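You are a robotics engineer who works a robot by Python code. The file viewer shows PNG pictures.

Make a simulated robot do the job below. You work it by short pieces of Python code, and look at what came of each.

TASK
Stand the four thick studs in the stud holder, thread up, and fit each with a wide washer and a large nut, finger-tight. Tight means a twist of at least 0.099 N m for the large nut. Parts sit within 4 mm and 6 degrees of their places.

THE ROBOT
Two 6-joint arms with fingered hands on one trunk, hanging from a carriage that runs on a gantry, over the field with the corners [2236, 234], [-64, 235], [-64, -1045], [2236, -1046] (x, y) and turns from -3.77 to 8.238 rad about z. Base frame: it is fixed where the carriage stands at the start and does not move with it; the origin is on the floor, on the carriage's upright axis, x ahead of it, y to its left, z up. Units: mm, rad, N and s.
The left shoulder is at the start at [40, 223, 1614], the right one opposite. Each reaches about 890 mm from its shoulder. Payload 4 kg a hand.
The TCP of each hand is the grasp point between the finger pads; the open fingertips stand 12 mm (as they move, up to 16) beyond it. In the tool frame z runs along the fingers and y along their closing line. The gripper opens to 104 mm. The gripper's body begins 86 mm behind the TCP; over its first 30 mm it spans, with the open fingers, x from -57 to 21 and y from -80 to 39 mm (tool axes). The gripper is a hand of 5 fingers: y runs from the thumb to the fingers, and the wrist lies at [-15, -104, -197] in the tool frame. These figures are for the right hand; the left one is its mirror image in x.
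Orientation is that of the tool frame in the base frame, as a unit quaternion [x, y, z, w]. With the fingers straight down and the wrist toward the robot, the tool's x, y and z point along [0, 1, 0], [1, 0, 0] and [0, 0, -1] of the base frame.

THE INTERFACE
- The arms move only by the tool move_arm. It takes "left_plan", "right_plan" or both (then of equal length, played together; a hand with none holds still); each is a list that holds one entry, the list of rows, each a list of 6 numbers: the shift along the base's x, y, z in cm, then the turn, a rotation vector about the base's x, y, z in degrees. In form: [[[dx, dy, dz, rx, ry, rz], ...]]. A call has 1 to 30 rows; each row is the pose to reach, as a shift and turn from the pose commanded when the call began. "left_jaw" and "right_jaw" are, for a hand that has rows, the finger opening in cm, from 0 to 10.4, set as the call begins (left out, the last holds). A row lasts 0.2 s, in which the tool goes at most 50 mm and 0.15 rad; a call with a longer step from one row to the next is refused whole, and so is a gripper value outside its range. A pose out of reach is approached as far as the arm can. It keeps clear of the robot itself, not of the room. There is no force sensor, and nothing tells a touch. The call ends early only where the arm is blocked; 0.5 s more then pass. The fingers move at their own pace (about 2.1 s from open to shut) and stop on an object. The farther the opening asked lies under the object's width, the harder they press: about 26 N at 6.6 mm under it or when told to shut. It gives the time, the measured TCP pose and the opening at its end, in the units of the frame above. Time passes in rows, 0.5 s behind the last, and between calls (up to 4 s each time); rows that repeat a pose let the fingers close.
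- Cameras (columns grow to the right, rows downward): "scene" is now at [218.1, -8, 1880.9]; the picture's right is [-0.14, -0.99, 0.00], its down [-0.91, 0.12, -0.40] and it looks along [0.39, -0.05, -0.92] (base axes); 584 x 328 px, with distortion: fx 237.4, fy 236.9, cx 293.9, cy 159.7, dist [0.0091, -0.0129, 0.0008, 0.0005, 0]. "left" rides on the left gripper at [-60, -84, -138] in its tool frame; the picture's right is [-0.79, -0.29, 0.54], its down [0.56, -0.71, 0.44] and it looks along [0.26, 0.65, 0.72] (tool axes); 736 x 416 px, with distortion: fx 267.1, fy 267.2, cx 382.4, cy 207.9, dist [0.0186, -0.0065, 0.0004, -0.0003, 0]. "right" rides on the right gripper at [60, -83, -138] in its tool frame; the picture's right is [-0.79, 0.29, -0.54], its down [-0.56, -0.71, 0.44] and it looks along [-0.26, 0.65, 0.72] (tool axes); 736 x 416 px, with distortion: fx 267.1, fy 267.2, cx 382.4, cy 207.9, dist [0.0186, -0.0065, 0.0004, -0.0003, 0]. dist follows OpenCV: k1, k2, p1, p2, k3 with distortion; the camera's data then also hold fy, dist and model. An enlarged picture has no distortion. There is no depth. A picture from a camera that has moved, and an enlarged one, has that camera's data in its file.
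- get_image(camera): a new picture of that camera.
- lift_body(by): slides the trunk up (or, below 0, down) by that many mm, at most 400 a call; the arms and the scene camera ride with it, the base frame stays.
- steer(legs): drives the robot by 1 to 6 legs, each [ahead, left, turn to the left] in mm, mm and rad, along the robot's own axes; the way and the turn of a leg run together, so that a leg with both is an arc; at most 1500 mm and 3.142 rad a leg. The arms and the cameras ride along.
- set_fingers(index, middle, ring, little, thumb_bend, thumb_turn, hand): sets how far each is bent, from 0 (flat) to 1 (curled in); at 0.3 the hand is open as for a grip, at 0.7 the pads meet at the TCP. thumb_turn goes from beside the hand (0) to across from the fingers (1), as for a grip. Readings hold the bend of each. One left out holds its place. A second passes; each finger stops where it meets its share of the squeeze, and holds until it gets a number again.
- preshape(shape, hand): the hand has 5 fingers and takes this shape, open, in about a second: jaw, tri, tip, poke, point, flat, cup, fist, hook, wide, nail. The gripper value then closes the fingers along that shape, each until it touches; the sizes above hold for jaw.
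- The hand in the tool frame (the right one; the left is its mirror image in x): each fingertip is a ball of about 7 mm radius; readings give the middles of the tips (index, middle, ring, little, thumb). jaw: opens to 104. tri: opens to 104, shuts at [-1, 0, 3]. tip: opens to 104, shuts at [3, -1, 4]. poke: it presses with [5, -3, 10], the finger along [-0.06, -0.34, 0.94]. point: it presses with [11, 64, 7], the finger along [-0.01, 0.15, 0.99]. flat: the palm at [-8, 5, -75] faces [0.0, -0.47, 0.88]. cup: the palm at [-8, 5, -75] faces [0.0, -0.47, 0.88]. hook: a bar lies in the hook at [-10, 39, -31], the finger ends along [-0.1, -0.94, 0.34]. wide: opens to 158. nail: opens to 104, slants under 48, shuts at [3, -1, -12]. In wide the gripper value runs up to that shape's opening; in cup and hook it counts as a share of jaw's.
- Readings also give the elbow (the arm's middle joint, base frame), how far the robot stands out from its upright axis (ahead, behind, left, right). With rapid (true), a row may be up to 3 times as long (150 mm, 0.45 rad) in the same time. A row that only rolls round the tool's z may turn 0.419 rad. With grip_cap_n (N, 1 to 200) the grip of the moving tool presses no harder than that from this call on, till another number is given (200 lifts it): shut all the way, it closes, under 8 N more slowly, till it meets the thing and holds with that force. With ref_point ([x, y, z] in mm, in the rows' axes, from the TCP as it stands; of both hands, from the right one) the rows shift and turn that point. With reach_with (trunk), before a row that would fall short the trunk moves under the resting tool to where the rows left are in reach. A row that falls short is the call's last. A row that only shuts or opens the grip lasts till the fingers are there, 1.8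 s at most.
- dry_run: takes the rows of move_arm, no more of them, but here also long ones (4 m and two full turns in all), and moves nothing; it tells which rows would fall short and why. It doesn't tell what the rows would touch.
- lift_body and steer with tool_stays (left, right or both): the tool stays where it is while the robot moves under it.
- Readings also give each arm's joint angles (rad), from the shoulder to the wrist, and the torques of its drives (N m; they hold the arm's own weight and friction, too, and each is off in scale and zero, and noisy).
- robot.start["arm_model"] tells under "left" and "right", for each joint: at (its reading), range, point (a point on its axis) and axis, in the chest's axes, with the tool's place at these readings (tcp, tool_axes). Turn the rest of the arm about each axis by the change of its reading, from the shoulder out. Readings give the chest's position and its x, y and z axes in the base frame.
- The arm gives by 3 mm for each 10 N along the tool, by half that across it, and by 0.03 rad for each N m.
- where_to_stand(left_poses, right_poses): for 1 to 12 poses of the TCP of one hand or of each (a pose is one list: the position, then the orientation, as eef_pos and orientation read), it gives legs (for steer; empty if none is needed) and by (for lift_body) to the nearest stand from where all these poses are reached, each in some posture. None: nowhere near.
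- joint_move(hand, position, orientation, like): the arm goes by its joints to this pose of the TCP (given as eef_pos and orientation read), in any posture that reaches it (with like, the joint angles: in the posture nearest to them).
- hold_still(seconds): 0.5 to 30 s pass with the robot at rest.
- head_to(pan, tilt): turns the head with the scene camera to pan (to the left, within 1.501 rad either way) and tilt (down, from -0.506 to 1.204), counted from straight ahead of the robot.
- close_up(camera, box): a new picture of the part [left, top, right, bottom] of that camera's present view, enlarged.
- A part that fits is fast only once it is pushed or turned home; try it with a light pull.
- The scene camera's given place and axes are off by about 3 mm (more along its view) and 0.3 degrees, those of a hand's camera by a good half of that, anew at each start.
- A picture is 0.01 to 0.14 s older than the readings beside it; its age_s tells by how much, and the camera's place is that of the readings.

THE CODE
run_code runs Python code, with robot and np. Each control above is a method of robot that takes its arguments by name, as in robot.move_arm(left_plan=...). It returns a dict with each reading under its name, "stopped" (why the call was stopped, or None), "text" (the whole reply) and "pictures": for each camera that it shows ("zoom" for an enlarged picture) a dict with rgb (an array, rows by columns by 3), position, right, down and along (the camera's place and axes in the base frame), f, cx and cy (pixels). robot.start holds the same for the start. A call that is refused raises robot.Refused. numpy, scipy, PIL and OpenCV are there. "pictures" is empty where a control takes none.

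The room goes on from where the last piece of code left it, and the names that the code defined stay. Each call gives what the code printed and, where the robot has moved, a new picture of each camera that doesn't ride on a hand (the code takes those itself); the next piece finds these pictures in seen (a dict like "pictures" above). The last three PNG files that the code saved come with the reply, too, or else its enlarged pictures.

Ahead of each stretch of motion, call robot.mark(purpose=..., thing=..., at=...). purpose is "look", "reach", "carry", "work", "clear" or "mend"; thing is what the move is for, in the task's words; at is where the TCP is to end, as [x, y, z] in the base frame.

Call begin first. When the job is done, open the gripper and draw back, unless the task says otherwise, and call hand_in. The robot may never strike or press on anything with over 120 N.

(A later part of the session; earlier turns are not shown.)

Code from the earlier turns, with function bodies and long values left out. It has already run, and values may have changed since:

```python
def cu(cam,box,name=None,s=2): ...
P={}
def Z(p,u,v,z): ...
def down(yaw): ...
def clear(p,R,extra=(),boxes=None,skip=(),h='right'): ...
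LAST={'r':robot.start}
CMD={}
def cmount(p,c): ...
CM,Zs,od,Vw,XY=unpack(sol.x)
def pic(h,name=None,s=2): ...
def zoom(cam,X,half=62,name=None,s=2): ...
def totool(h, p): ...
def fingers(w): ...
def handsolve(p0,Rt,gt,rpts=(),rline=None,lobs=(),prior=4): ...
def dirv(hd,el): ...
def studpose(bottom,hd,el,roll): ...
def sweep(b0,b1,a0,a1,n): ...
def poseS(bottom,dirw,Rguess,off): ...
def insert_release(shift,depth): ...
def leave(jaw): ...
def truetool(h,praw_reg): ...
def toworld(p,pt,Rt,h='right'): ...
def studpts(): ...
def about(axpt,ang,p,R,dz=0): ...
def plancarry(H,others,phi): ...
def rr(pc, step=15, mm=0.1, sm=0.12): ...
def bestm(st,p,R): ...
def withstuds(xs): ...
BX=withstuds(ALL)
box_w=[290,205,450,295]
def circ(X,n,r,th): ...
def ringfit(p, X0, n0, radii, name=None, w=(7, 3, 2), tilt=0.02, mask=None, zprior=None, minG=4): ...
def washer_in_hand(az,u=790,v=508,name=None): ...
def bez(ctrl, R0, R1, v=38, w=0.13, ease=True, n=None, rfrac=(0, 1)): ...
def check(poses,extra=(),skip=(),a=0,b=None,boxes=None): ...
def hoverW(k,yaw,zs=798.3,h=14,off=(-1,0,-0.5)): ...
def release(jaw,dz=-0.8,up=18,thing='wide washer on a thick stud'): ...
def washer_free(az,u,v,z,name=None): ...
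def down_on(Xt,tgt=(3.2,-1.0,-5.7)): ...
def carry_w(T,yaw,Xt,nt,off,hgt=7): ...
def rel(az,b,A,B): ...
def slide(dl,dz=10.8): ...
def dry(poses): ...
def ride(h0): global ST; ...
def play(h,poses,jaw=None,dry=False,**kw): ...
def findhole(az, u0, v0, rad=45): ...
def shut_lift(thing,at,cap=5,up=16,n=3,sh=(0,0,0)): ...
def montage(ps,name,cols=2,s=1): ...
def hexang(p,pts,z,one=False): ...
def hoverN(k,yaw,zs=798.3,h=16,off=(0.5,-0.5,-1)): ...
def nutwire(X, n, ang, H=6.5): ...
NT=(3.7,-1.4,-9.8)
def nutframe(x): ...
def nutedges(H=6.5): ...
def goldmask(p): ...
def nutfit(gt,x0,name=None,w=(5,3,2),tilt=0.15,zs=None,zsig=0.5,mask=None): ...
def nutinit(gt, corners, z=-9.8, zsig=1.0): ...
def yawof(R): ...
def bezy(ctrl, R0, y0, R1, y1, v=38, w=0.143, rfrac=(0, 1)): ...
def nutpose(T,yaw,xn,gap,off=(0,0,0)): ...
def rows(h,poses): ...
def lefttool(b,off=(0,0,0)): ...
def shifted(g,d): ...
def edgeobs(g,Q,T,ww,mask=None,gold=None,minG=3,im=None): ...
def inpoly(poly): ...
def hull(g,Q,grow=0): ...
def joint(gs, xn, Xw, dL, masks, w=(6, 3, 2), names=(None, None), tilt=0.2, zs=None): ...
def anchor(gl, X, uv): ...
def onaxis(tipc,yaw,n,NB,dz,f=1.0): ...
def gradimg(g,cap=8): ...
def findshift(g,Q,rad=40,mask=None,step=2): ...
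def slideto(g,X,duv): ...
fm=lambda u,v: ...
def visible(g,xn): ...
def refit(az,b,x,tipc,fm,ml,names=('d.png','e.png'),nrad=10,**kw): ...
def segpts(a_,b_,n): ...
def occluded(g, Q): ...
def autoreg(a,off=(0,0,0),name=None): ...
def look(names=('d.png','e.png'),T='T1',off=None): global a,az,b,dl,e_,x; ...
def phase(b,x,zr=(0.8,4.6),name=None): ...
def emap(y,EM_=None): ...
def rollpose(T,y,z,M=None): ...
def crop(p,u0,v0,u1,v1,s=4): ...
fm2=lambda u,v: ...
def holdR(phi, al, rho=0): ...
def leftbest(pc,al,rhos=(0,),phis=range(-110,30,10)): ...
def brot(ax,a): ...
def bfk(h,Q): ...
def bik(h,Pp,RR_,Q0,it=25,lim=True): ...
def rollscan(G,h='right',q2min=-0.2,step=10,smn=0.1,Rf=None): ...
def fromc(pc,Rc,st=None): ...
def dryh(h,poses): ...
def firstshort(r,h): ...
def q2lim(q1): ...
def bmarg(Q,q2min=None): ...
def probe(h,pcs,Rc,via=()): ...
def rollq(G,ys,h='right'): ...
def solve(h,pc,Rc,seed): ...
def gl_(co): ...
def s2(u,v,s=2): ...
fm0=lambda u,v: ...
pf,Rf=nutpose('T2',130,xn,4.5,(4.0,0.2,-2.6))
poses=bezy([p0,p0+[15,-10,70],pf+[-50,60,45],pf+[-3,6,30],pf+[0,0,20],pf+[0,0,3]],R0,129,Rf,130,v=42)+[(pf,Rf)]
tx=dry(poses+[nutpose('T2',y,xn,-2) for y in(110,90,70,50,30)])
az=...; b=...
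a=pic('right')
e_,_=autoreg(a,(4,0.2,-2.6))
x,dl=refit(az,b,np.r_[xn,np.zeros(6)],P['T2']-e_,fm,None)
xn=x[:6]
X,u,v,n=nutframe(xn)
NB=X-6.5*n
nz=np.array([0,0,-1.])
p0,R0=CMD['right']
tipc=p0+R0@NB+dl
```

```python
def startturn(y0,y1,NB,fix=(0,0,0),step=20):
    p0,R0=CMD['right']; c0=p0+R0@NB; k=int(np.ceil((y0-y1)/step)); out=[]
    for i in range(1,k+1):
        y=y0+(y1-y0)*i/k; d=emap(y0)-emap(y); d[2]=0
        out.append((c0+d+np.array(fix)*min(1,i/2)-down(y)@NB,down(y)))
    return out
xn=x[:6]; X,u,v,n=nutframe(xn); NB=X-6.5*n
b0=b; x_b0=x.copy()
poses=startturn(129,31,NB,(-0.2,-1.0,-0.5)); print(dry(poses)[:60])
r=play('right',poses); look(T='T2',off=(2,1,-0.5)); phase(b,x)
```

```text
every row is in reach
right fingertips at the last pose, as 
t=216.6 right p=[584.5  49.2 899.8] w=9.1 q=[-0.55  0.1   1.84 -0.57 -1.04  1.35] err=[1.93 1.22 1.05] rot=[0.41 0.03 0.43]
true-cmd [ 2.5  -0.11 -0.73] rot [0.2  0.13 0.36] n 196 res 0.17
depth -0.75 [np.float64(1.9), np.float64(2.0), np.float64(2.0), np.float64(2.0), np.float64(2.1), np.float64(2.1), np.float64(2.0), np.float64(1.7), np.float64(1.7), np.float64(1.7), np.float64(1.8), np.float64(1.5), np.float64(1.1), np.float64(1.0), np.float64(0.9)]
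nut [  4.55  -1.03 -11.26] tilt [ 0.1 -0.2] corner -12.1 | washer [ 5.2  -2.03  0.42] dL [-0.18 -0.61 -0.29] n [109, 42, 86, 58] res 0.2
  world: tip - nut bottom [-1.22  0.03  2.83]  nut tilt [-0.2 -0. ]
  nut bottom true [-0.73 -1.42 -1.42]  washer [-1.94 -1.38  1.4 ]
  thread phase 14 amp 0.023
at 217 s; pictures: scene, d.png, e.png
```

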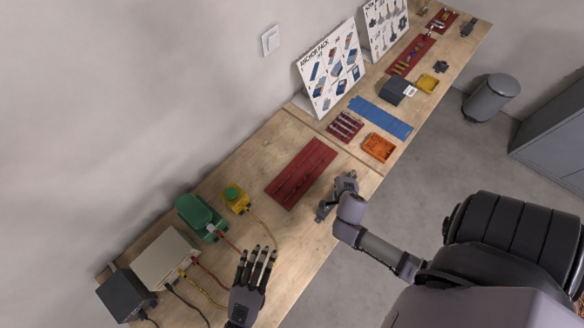

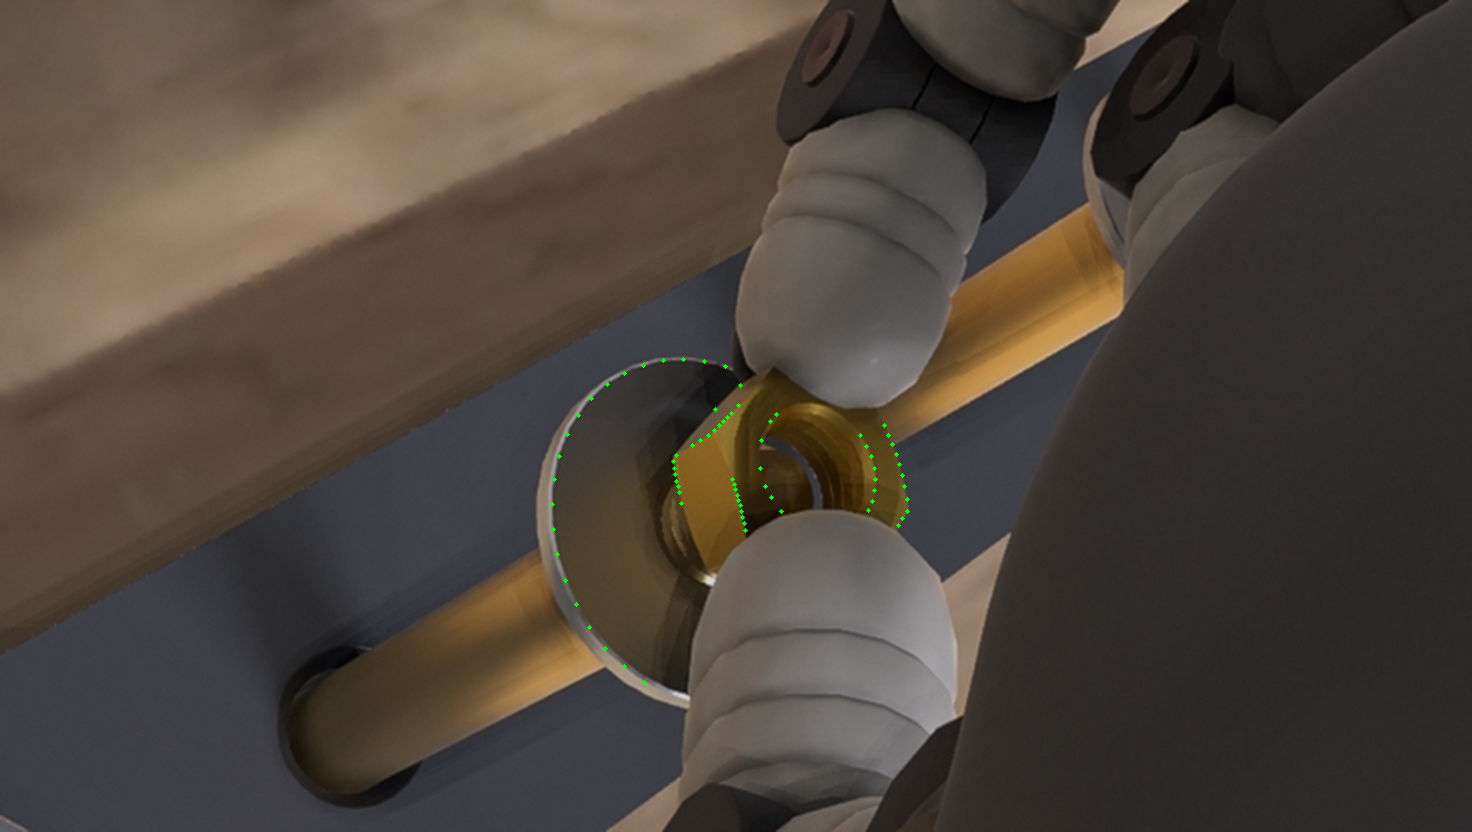

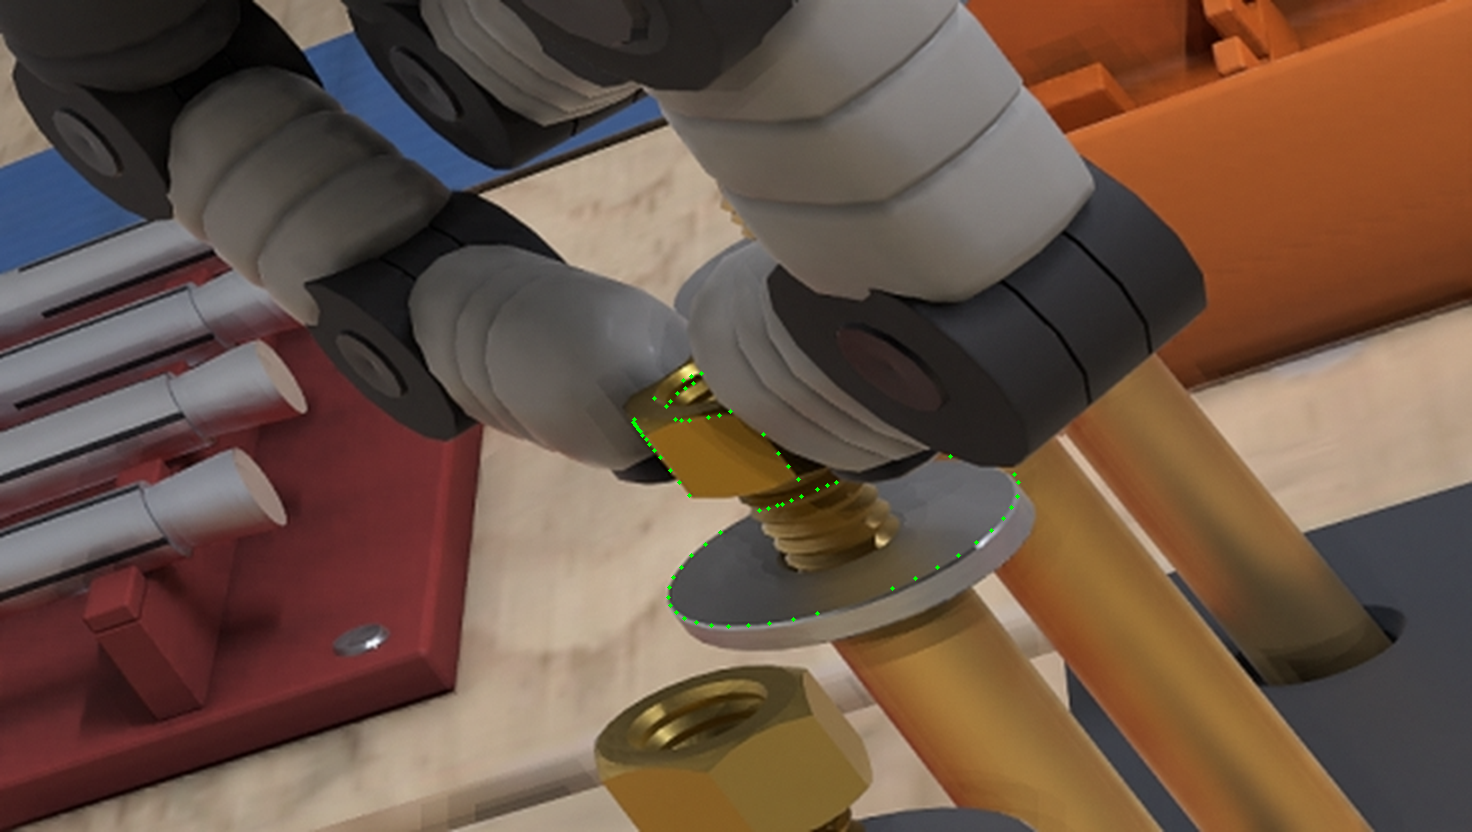

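```python
BX['nut582']=((P['T2']+[-12,-12,-10]).tolist(),(P['T2']+[12,12,6.5]).tolist())
pf,Rf=hoverN('N2',30,off=(2.5,0,-1.0)); p0,R0=CMD['right']
p1=p0+[0.3,0.4,0.3]; p2_=p1+[0,0,20]
poses=[(p1,R0),(p1,R0),(p1+[0,0,7],R0),(p2_,R0)]+bez([p2_,p2_+[0,20,15],pf+[0,0,125],pf+[0,4,60],pf],R0,Rf,v=42)
t=check(poses,a=4); print(clear(pf-[0,0,17],Rf,boxes=BX,skip=('table',))); tx=dry(poses+[(pf-[0,0,18],Rf)]); print(tx[:200])
for p_,R_ in poses[3:]: print(p_.round(),clear(p_,R_,boxes=BX,skip=('table',)))
```

```text
10 rows; margin,smin,step (0.25, np.float64(0.328), np.float64(0.17)) clear (5.4, 'nut522', (np.float64(-30.0), np.float64(-50.0), np.float64(-110.0)))
(0.2, 'plate', (np.float64(8.0), np.float64(26.0), np.float64(-17.0)))
every row is in reach
right fingertips at the last pose, as now bent (base frame): [[551.0, 152.0, 805.0], [549.0, 131.0, 850.0], [556.0, 115.0, 858.0], [561.0, 100.0, 863.0], [534.0, 135.0, 807.0]]
[583.  48. 919.] (12.4, 'nut582', (np.float64(7.0), np.float64(10.0), np.float64(-12.0)))
[579.  65. 926.] (20.1, 'nut582', (np.float64(0.0), np.float64(-13.0), np.float64(-13.0)))
[565. 100. 923.] (26.0, 'nut522', (np.float64(0.0), np.float64(-36.0), np.float64(-20.0)))
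[552. 127. 900.] (29.6, 'nut582', (np.float64(-48.0), np.float64(25.0), np.float64(-35.0)))
[546. 139. 865.] (33.8, 'nut582', (np.float64(-48.0), np.float64(25.0), np.float64(-35.0)))
[545. 141. 827.] (14.9, 'nut522', (np.float64(-30.0), np.float64(-50.0), np.float64(-110.0)))
[545. 140. 812.] (5.4, 'nut522', (np.float64(-30.0), np.float64(-50.0), np.float64(-110.0)))
at 217 s; pictures: scene
```

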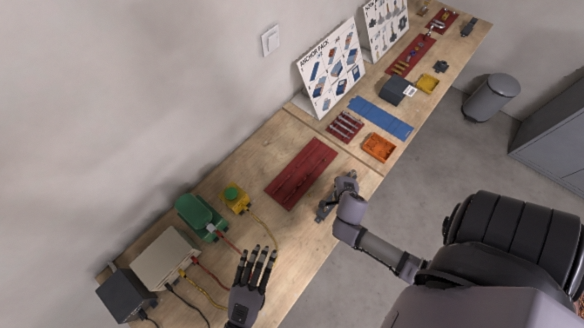

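```python
pf,Rf=hoverN('N2',210,off=(4,2.5,-1.5)); p0,R0=CMD['right']
p1=p0+[0.3,0.4,0.3]; p2_=p1+[0,0,20]
def mk(w): return [(p1,R0),(p1,R0),(p1+[0,0,7],R0),(p2_,R0)]+bezy([p2_,p2_+[0,15,25],pf+[0,0,150],pf+[0,2,70],pf],R0,31,Rf,210,v=30,w=w,rfrac=(0,0.75))
poses=mk(0.36); t=check(poses,a=4); print(clear(pf-[0,0,17],Rf,boxes=BX,skip=('table',)),clear(pf-[0,0,17],Rf,boxes=BX,skip=('table','plate'))); tx=dry(poses+[(pf-[0,0,18],Rf)]); print(tx[:200])
for p_,R_ in poses[3:]: print(p_.round(),round(yawof(R_)),clear(p_,R_,boxes=BX,skip=('table',))[:2])
if 'short' not in tx and t[0]>0.1:
    robot.mark(purpose='clear',thing='large nut on the thick stud',at=p2_.round().tolist())
    r=play('right',poses[:4],jaw=24)
    b=zoom('left',P['T2']+[0,0,3],40,'b.png')
```

```text
17 rows; margin,smin,step (0.24, np.float64(0.224), np.float64(0.48)) clear (18.3, 'table', (np.float64(7.0), np.float64(10.0), np.float64(-12.0)))
(2.6, 'plate', (np.float64(0.0), np.float64(-36.0), np.float64(-20.0))) (17.7, 'rack', (np.float64(-48.0), np.float64(25.0), np.float64(-35.0)))
every row is in reach
right fingertips at the last pose, as now bent (base frame): [[535.0, 132.0, 805.0], [537.0, 153.0, 850.0], [530.0, 169.0, 858.0], [525.0, 184.0, 863.0], [552.0, 149.0, 807.0]]
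[583.  48. 919.] 31 (12.4, 'nut582')
[582.  54. 925.] 41 (18.8, 'nut582')
[576.  68. 934.] 61 (28.0, 'nut582')
[569.  83. 937.] 81 (32.0, 'nut582')
[561.  98. 936.] 101 (35.3, 'nut582')
[554. 112. 930.] 121 (32.5, 'nut582')
[548. 124. 918.] 141 (36.1, 'nut582')
[544. 132. 904.] 161 (47.5, 'nut582')
[541. 137. 888.] -179 (55.0, 'nut522')
[539. 140. 871.] -159 (43.0, 'nut522')
[538. 142. 854.] -150 (39.6, 'nut522')
[538. 142. 837.] -150 (40.4, 'plate')
[537. 142. 820.] -150 (24.4, 'plate')
[537. 142. 813.] -150 (18.5, 'plate')
t=218.8 right p=[584.8  48.7 918.1] w=25.4 q=[-0.56  0.11  1.91 -0.55 -1.1   1.32] err=[ 1.93  0.32 -0.95] rot=[ 0.3  -0.17  0.33]
at 219 s; pictures: scene, b.png
```

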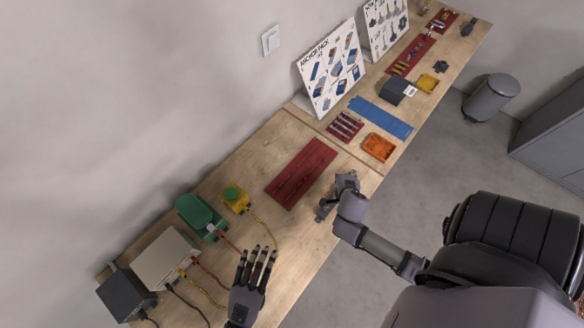

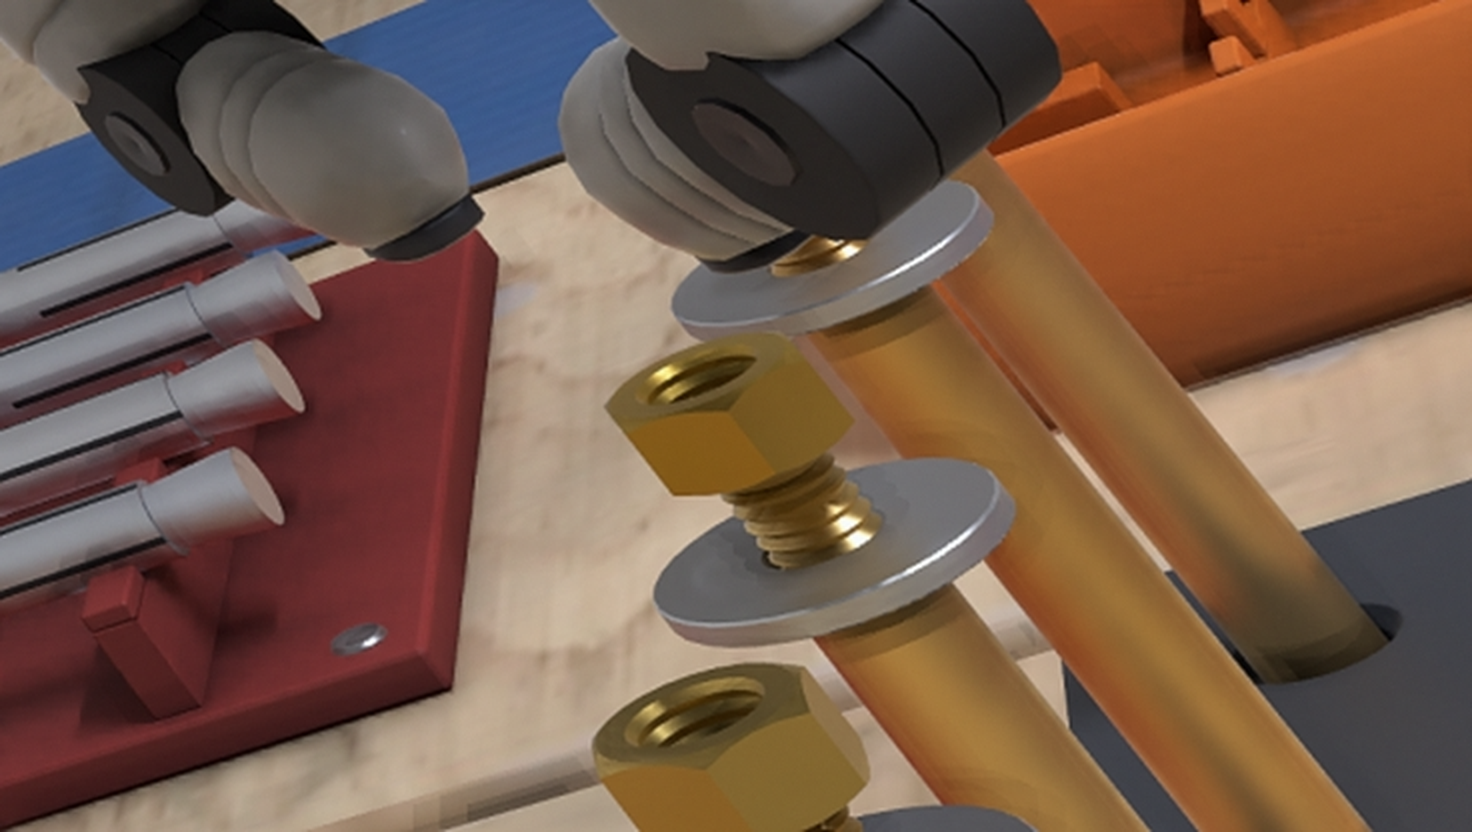

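```python
robot.mark(purpose='reach',thing='large nut',at=(pf-[0,0,16]).round().tolist())
try: r=play('right',poses[4:])
except robot.Refused as ex:
    print('refused',ex); poses=mk(0.143); r=play('right',poses[4:])
print(r['right_fingertips'])
az=cmount(cu('right',box_w,'a.png'),CM['r']); a=pic('right'); e_,gr=autoreg(a,(4,2.5,-1.5),'d.png')
```

```text
refused row 1 steps farther than a row can; nothing moved
Traceback (most recent call last):
  File "code215", line 4, in <module>
    print('refused',ex); poses=mk(0.143); r=play('right',poses[4:])
                                            ~~~~^^^^^^^^^^^^^^^^^^^
  File "code152", line 9, in play
    r=_play(h,poses,jaw,dry,**kw)
  File "code23", line 37, in play
    r=upd(robot.move_arm(**a,**kw)); CMD[h]=poses[-1]
          ~~~~~~~~~~~~~~^^^^^^^^^^
Refused: the rows must be a list of 1 to 30 entries
at 219 s; pictures: scene
```

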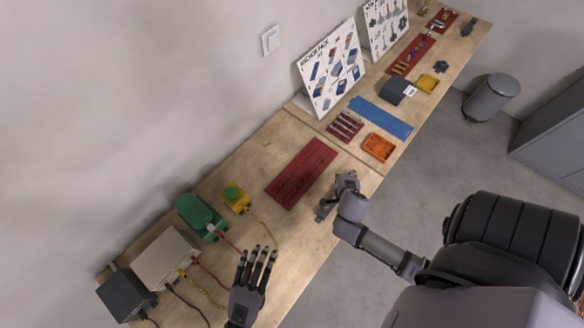

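```python
poses=bezy([p2_,p2_+[0,15,25],pf+[0,0,150],pf+[0,2,70],pf],R0,31,Rf,210,v=30,w=0.146,rfrac=(0,0.9))
t=check(poses,b=-1); print([clear(p_,R_,boxes=BX,skip=('table',))[0] for p_,R_ in poses])
r=play('right',poses); print(r['right_fingertips'])
az=cmount(cu('right',box_w,'a.png'),CM['r']); a=pic('right'); e_,gr=autoreg(a,(4,2.5,-1.5),'d.png')
```

```text
25 rows; margin,smin,step (0.29, np.float64(0.224), np.float64(0.2)) clear (15.8, 'nut582', (np.float64(7.0), np.float64(10.0), np.float64(-12.0)))
[15.8, 21.6, 26.4, 29.3, 31.3, 33.2, 35.3, 35.1, 32.7, 30.9, 30.1, 30.9, 33.7, 38.3, 44.4, 50.7, 55.3, 60.7, 55.6, 50.2, 45.6, 37.1, 29.1, 21.4, 18.5]
t=224.3 right p=[538.1 143.7 811. ] w=25.4 q=[ 0.28  0.27  0.91  0.77 -1.65 -2.32] err=[ 0.68  1.56 -1.8 ] rot=[-0.36  0.07 -0.  ]
[[7.8, 18.6, -11.9], [-9.8, -3.2, -47.2], [-26.1, -7.5, -55.7], [-42.6, -8.9, -62.3], [0.3, -20.0, -13.0]]
true-cmd [ 5.27  2.57 -0.92] rot [ 0.11 -0.02 -0.03] n 172 res 0.16
at 224 s; pictures: scene, a.png, d.png
```

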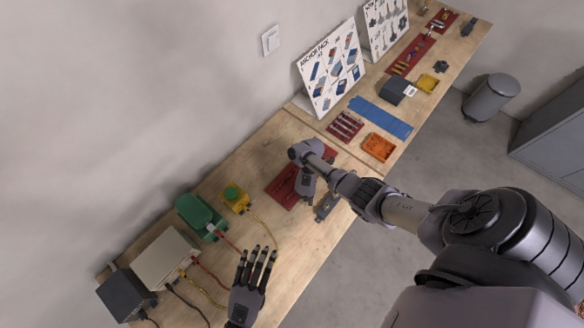

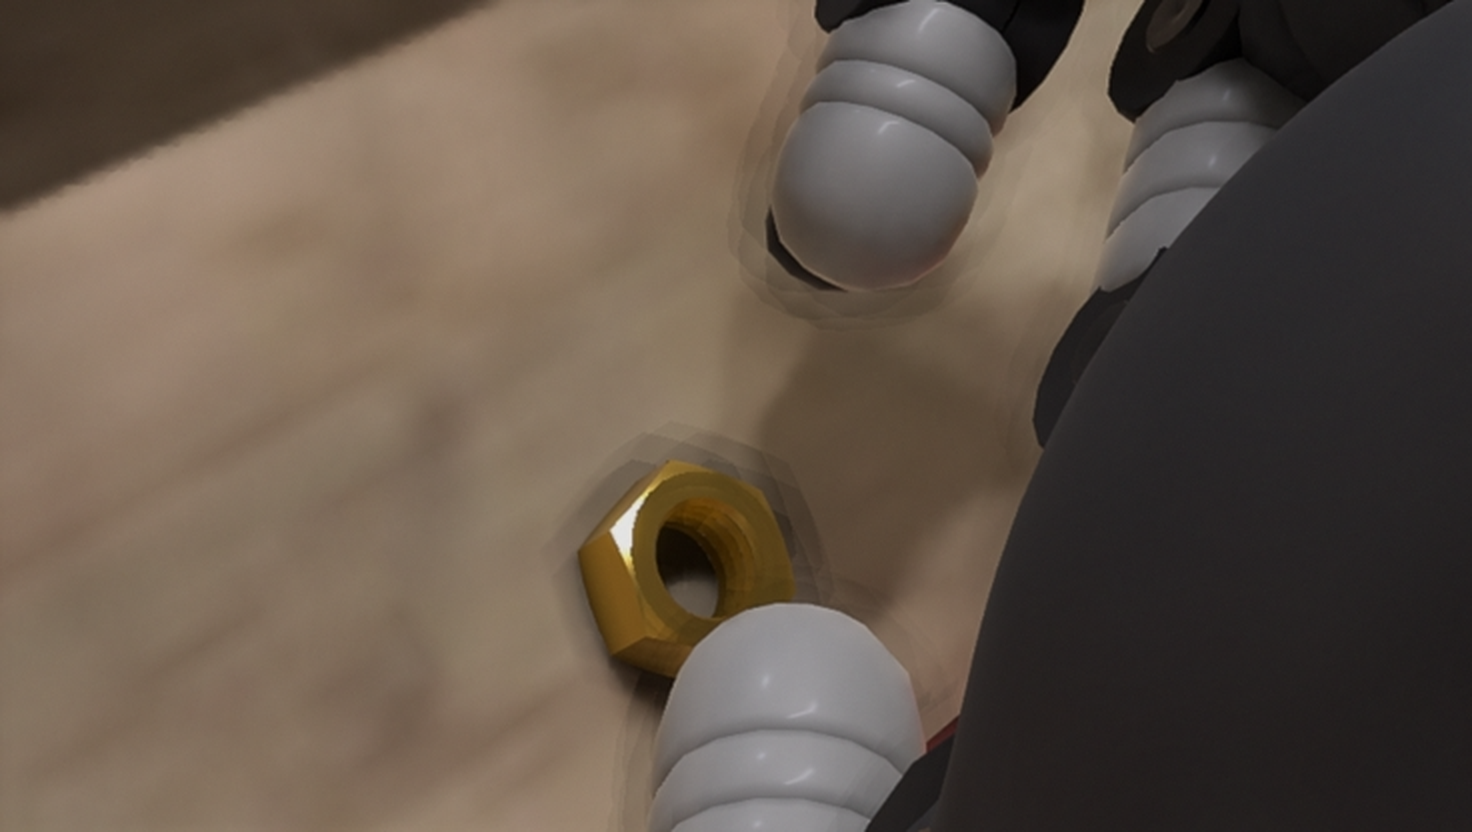

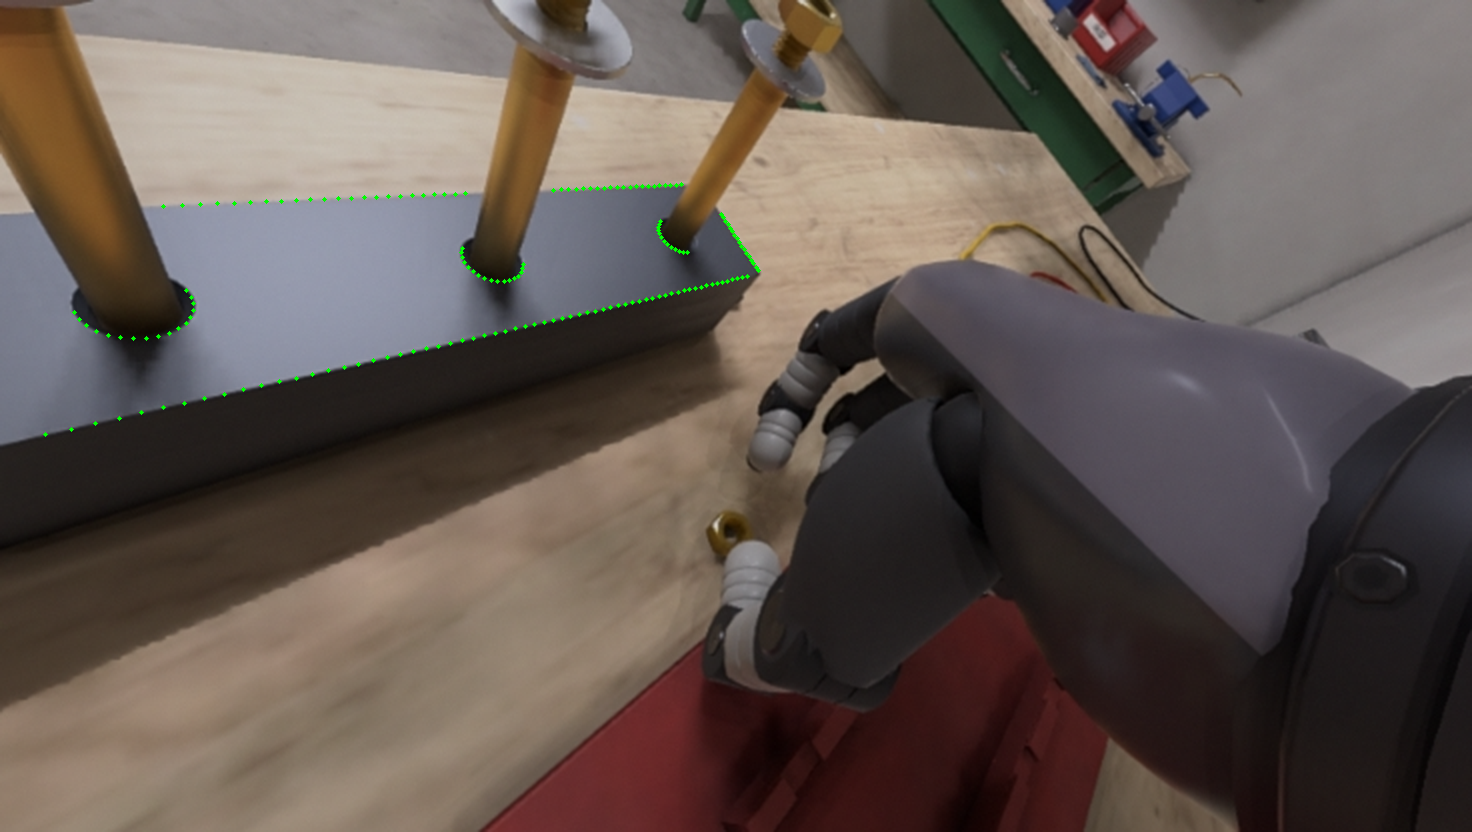

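```python
gt=totool('right',az); zt=CMD['right'][0][2]+e_[2]-804.8
X0=Z(gt,708,557,zt); xh=nutfit(gt,np.r_[X0,0,0,np.radians(-15)],'e.png',zs=zt,mask=fm0,tilt=0.02,w=(6,4,3,2))
if abs(np.degrees(xh[5])+15)<5 and abs(xh[2]-zt)<1.5:
    r=down_on(xh[:3],np.array(NT)+[0,0,-0.5]); print(r['right_fingertips'])
    az=cmount(cu('right',box_w),CM['r']); gt=totool('right',az); a=pic('right'); e_,gr=autoreg(a,e_); print('true z',CMD['right'][0][2]+e_[2])
    xd=nutfit(gt,np.r_[NT,0,0,xh[5]],'a.png',zs=-9.8,tilt=0.02,w=(8,5,3,2),mask=fm0)
```

```text
nut [ 2.15 -0.35  6.71] tilt deg [ 0.31 -0.44] corner -14.3 n 170 res 0.18
shift [ -1.68   0.82 -17.01]
t=225.1 right p=[539.8 145.2 796.7] w=25.6 q=[ 0.33  0.26  0.77  0.74 -1.58 -2.38] err=[4.06 2.25 0.91] rot=[-0.21 -0.14 -0.  ]
[[7.8, 18.6, -11.9], [-9.8, -3.2, -47.2], [-26.1, -7.5, -55.7], [-42.6, -8.9, -62.3], [0.8, -18.4, -13.9]]
true-cmd [5.91 4.9  1.26] rot [ 0.18 -0.14 -0.14] n 169 res 0.18
true z 797.0492291660439
nut [ 3.91 -0.95 -9.76] tilt deg [ -1.65 -11.35] corner -27.9 n 91 res 0.46
at 225 s; pictures: scene, e.png, a.png
```

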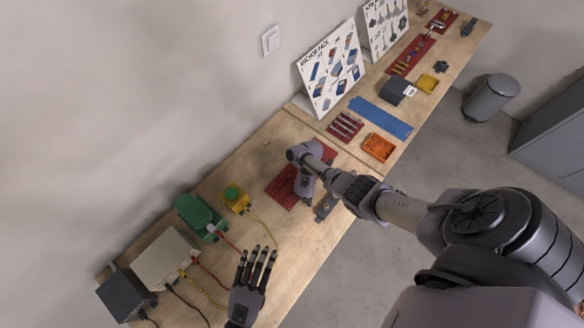

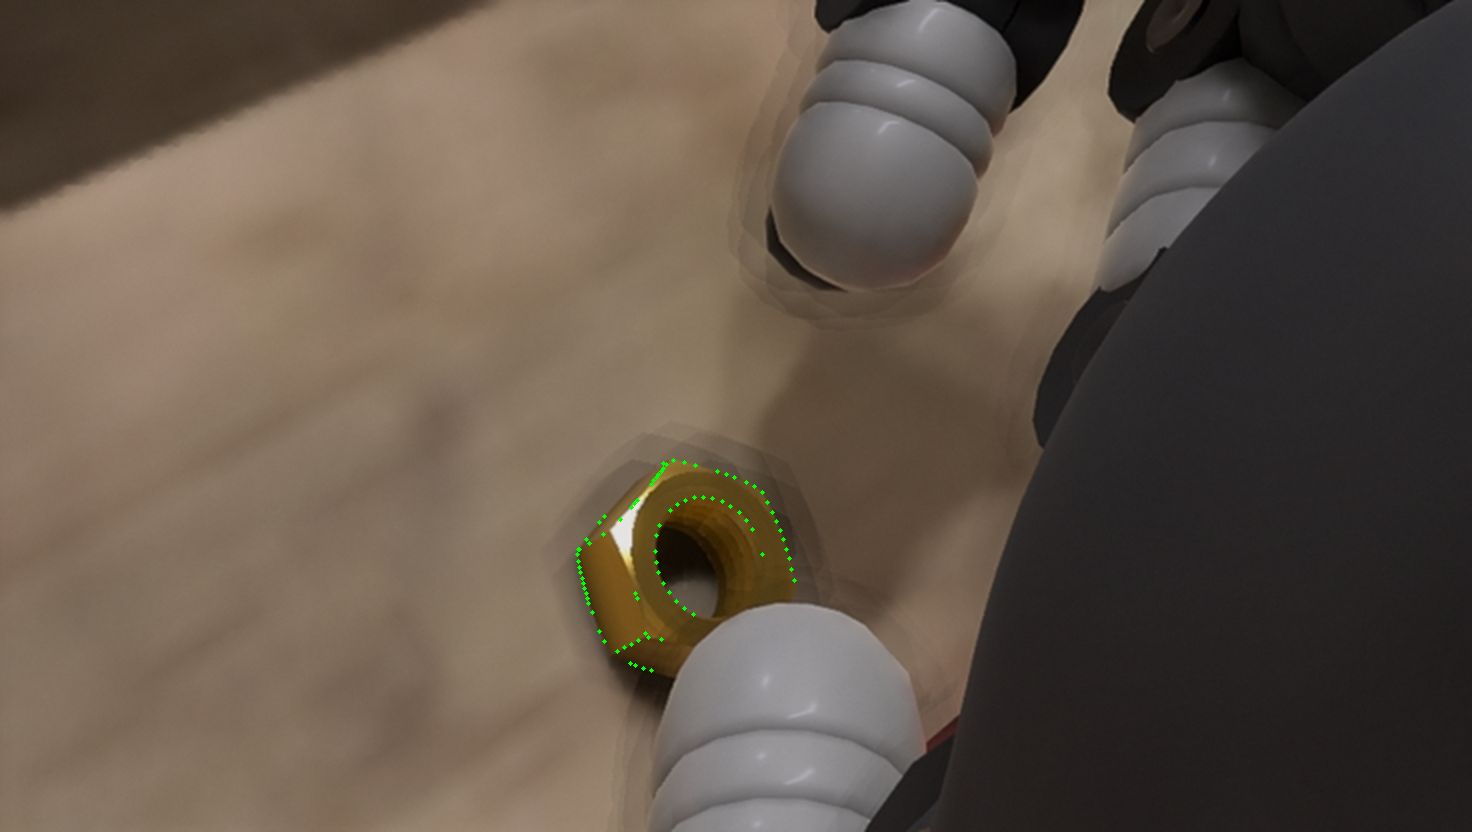

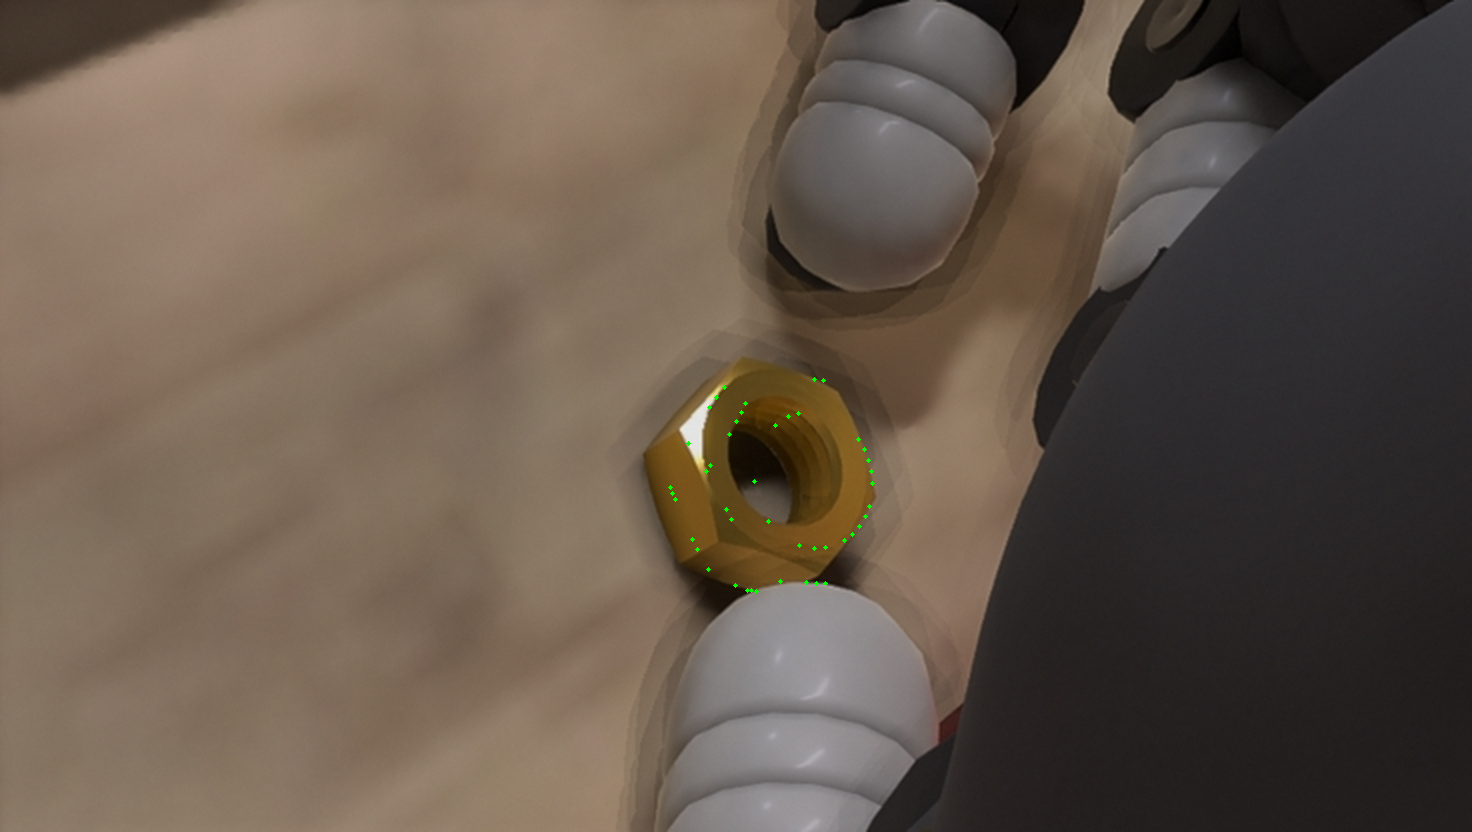

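```python
zt=CMD['right'][0][2]+e_[2]-804.8
X0=Z(gt,785,462,zt); xd=nutfit(gt,np.r_[X0,0,0,xh[5]],'a.png',zs=zt,tilt=0.02,w=(5,3,2),mask=fm0)
p,R=CMD['right']; print('nut world',p+e_+R@xd[:3],'tcp',p+e_); print(LAST['r']['right_joint torques'],LAST['r']['right_bend'])
b=zoom('left',np.r_[P['N2'][:2],805],30,'b.png'); c=zoom('scene',np.r_[P['N2'][:2],805],25,'c.png')
```

```text
nut [ 5.62  0.05 -8.28] tilt deg [ 0.31 -0.5 ] corner -14.3 n 245 res 0.19
nut world [544.41 142.95 805.33] tcp [541.65 147.85 797.05]
[7.33, 2.67, 0.12, 4.76, -0.34, 0.01, 0.04] [0.71, 0.93, 0.95, 0.96, 0.5, 1.0]
at 225 s; pictures: a.png, b.png, c.png
```

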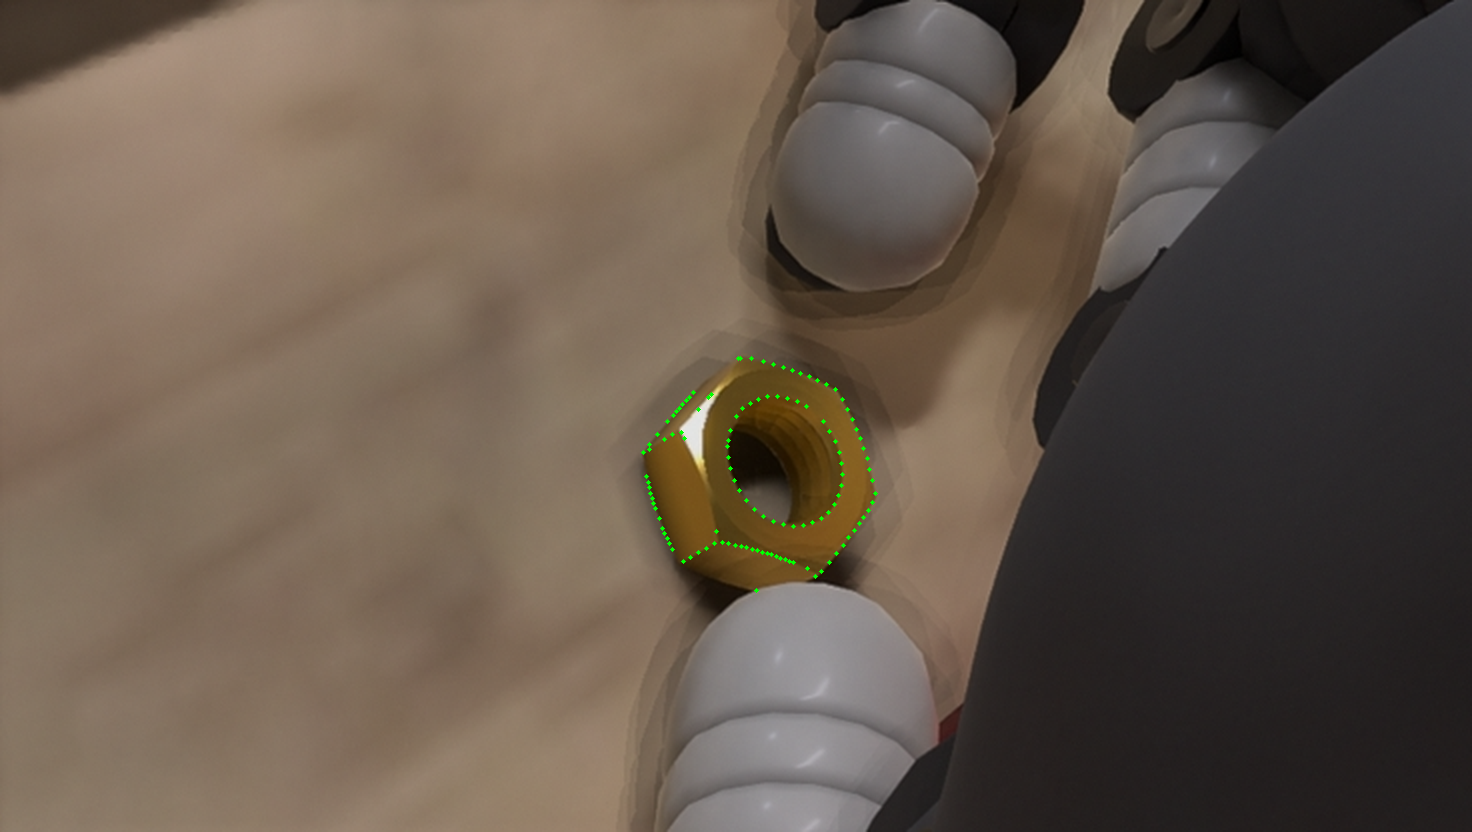

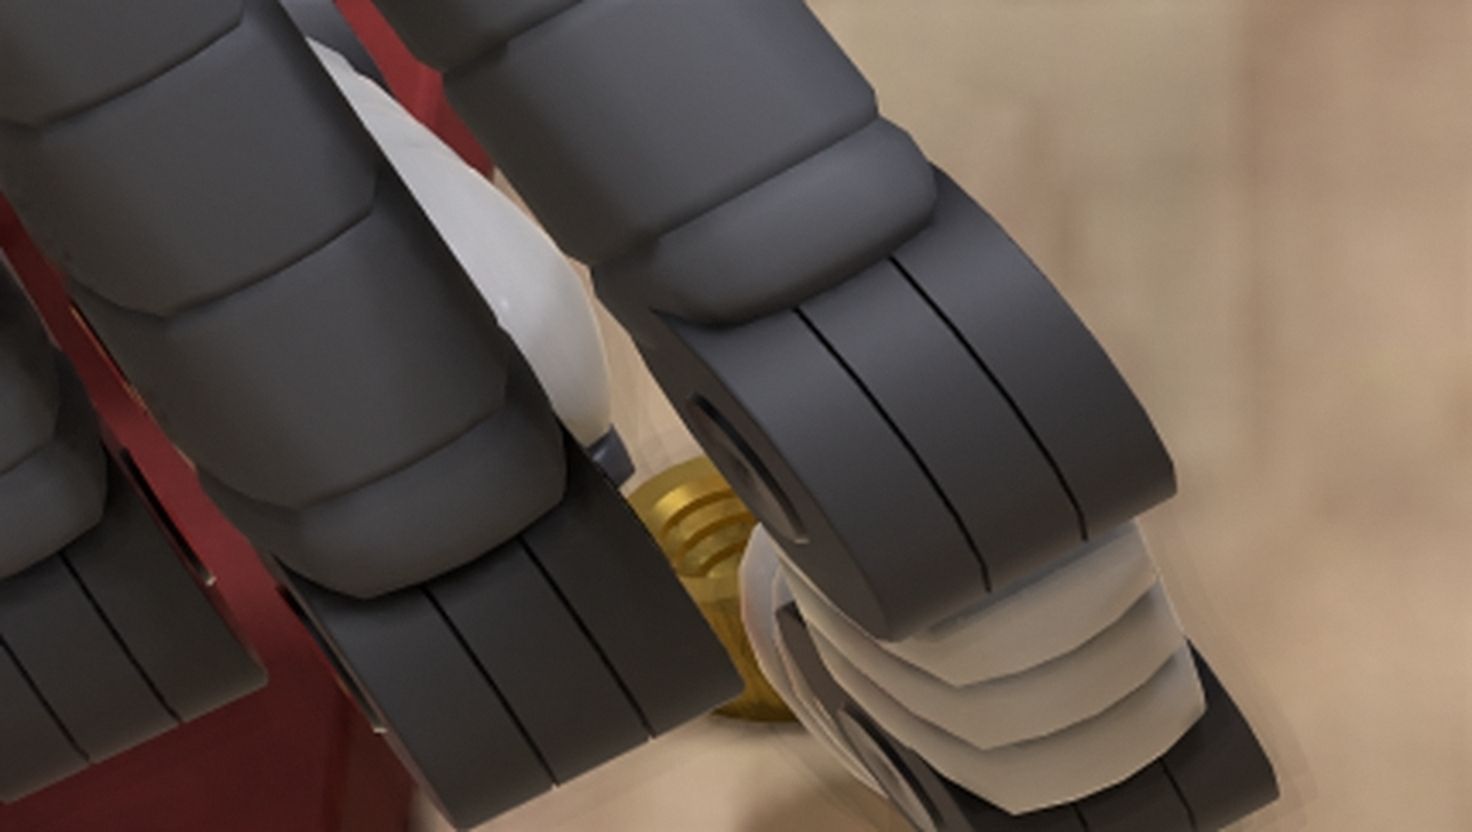

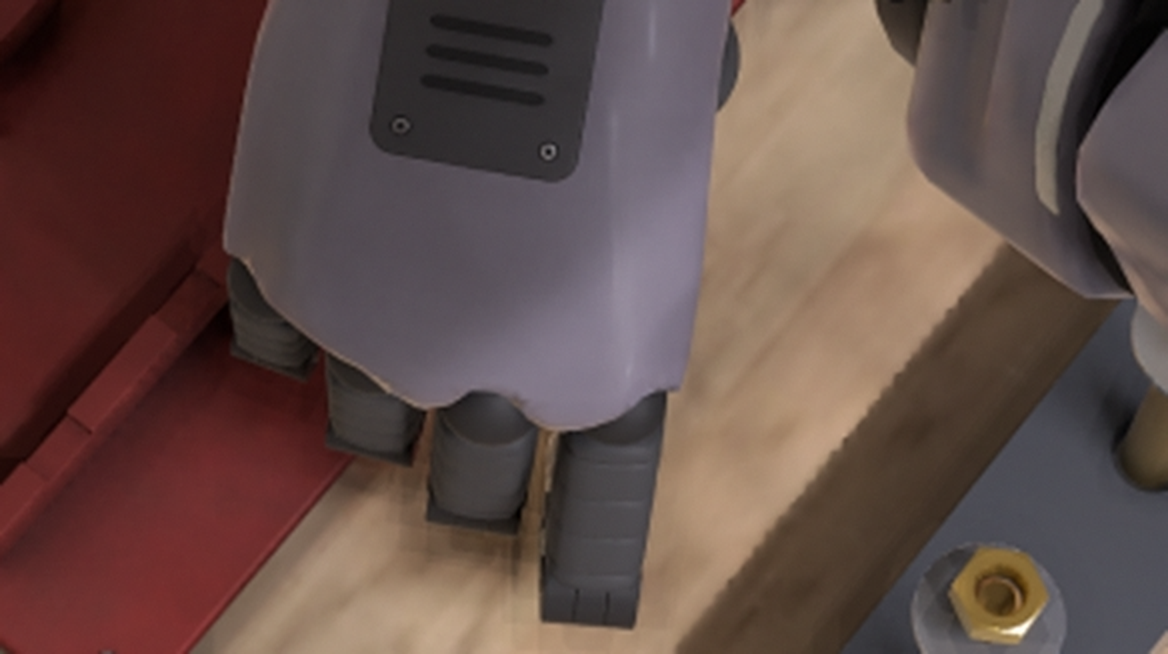

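```python
p0,R0=CMD['right']; pn=p0+R0@np.array([1.0,0.8,0])
r=play('right',[(pn,R0)]*2,jaw=16); print(r['right_fingertips'],r['right_joint torques'])
az=cmount(cu('right',box_w),CM['r']); gt=totool('right',az); a=pic('right'); e_,gr=autoreg(a,e_); p,R=CMD['right']; print('true',p+e_)
Xp=R.T@(np.array([544.4,142.9,805.1])-p-e_); print(Xp)
xs=np.r_[Xp,0,0,xh[5]]; xs[:3]=slideto(gt,Xp,findshift(gt,visible(gt,xs),30,fm0,1))
xd=nutfit(gt,xs,'a.png',zs=Xp[2],tilt=0.02,w=(5,3,2),mask=fm0)
```

```text
t=226.0 right p=[539.2 143.7 795.1] w=18.1 q=[ 0.33  0.26  0.77  0.74 -1.58 -2.38] err=[ 3.65  2.01 -0.69] rot=[-0.27 -0.24 -0.  ]
[[6.1, 12.7, -13.2], [-10.4, -2.6, -51.7], [-25.4, -6.9, -59.8], [-42.1, -9.3, -64.2], [0.6, -14.6, -14.1]] [8.52, 2.56, 0.09, 4.8, -0.05, -0.22, 0.0]
true-cmd [ 6.21  3.56 -0.81] rot [ 0.2  -0.19 -0.14] n 171 res 0.19
true [541.76 145.25 794.98]
[  3.36  -1.11 -10.12]
nut [  3.76   0.85 -10.39] tilt deg [ 0.37 -0.53] corner -13.7 n 179 res 0.17
at 226 s; pictures: scene, a.png
```

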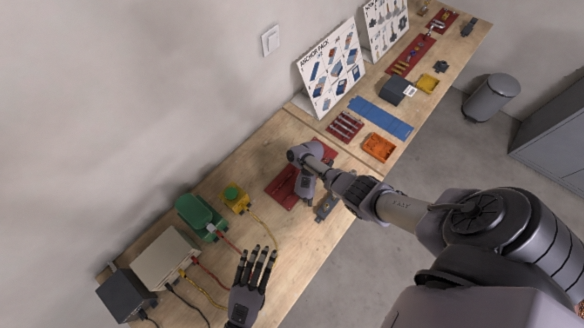

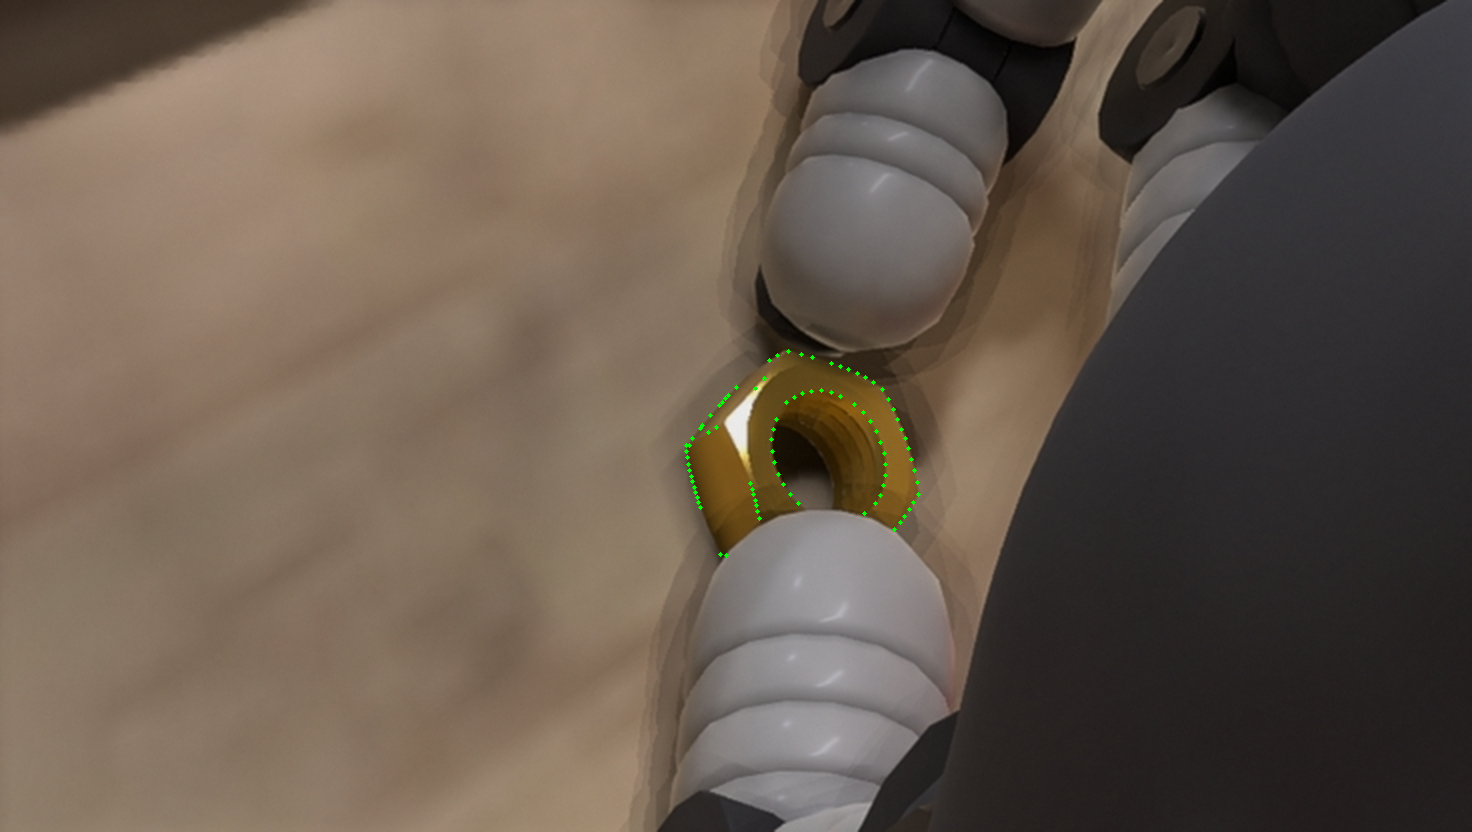

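```python
r=shut_lift('large nut to a thick stud',[643,53,900],sh=(0,0.7,0),n=3)
az=cmount(cu('right',box_w),CM['r']); gt=totool('right',az)
xs=np.r_[3.9,0,-10.2,0,0,xh[5]]; xs[:3]=slideto(gt,xs[:3],findshift(gt,visible(gt,xs),24,fm,1))
xn=nutfit(gt,xs,'a.png',zs=-10.0,w=(5,3,2),mask=fm)
```

```text
t=227.3 right p=[538.6 144.1 795. ] w=10.2 q=[ 0.33  0.26  0.77  0.74 -1.58 -2.38] err=[ 3.66  2.76 -0.79] rot=[-0.31 -0.08 -0.  ]
t=228.1 right p=[536.7 142.3 811.4] w=9.6 q=[ 0.27  0.27  0.92  0.77 -1.65 -2.31] err=[ 1.76  0.96 -0.39] rot=[-0.31 -0.08 -0.  ]
[7.6, 10.5, -11.9] [1.1, -12.2, -12.6]
nut [ 3.57  1.   -9.99] tilt deg [ 0.86 -1.49] corner -15.2 n 107 res 0.14
at 228 s; pictures: scene, a.png
```

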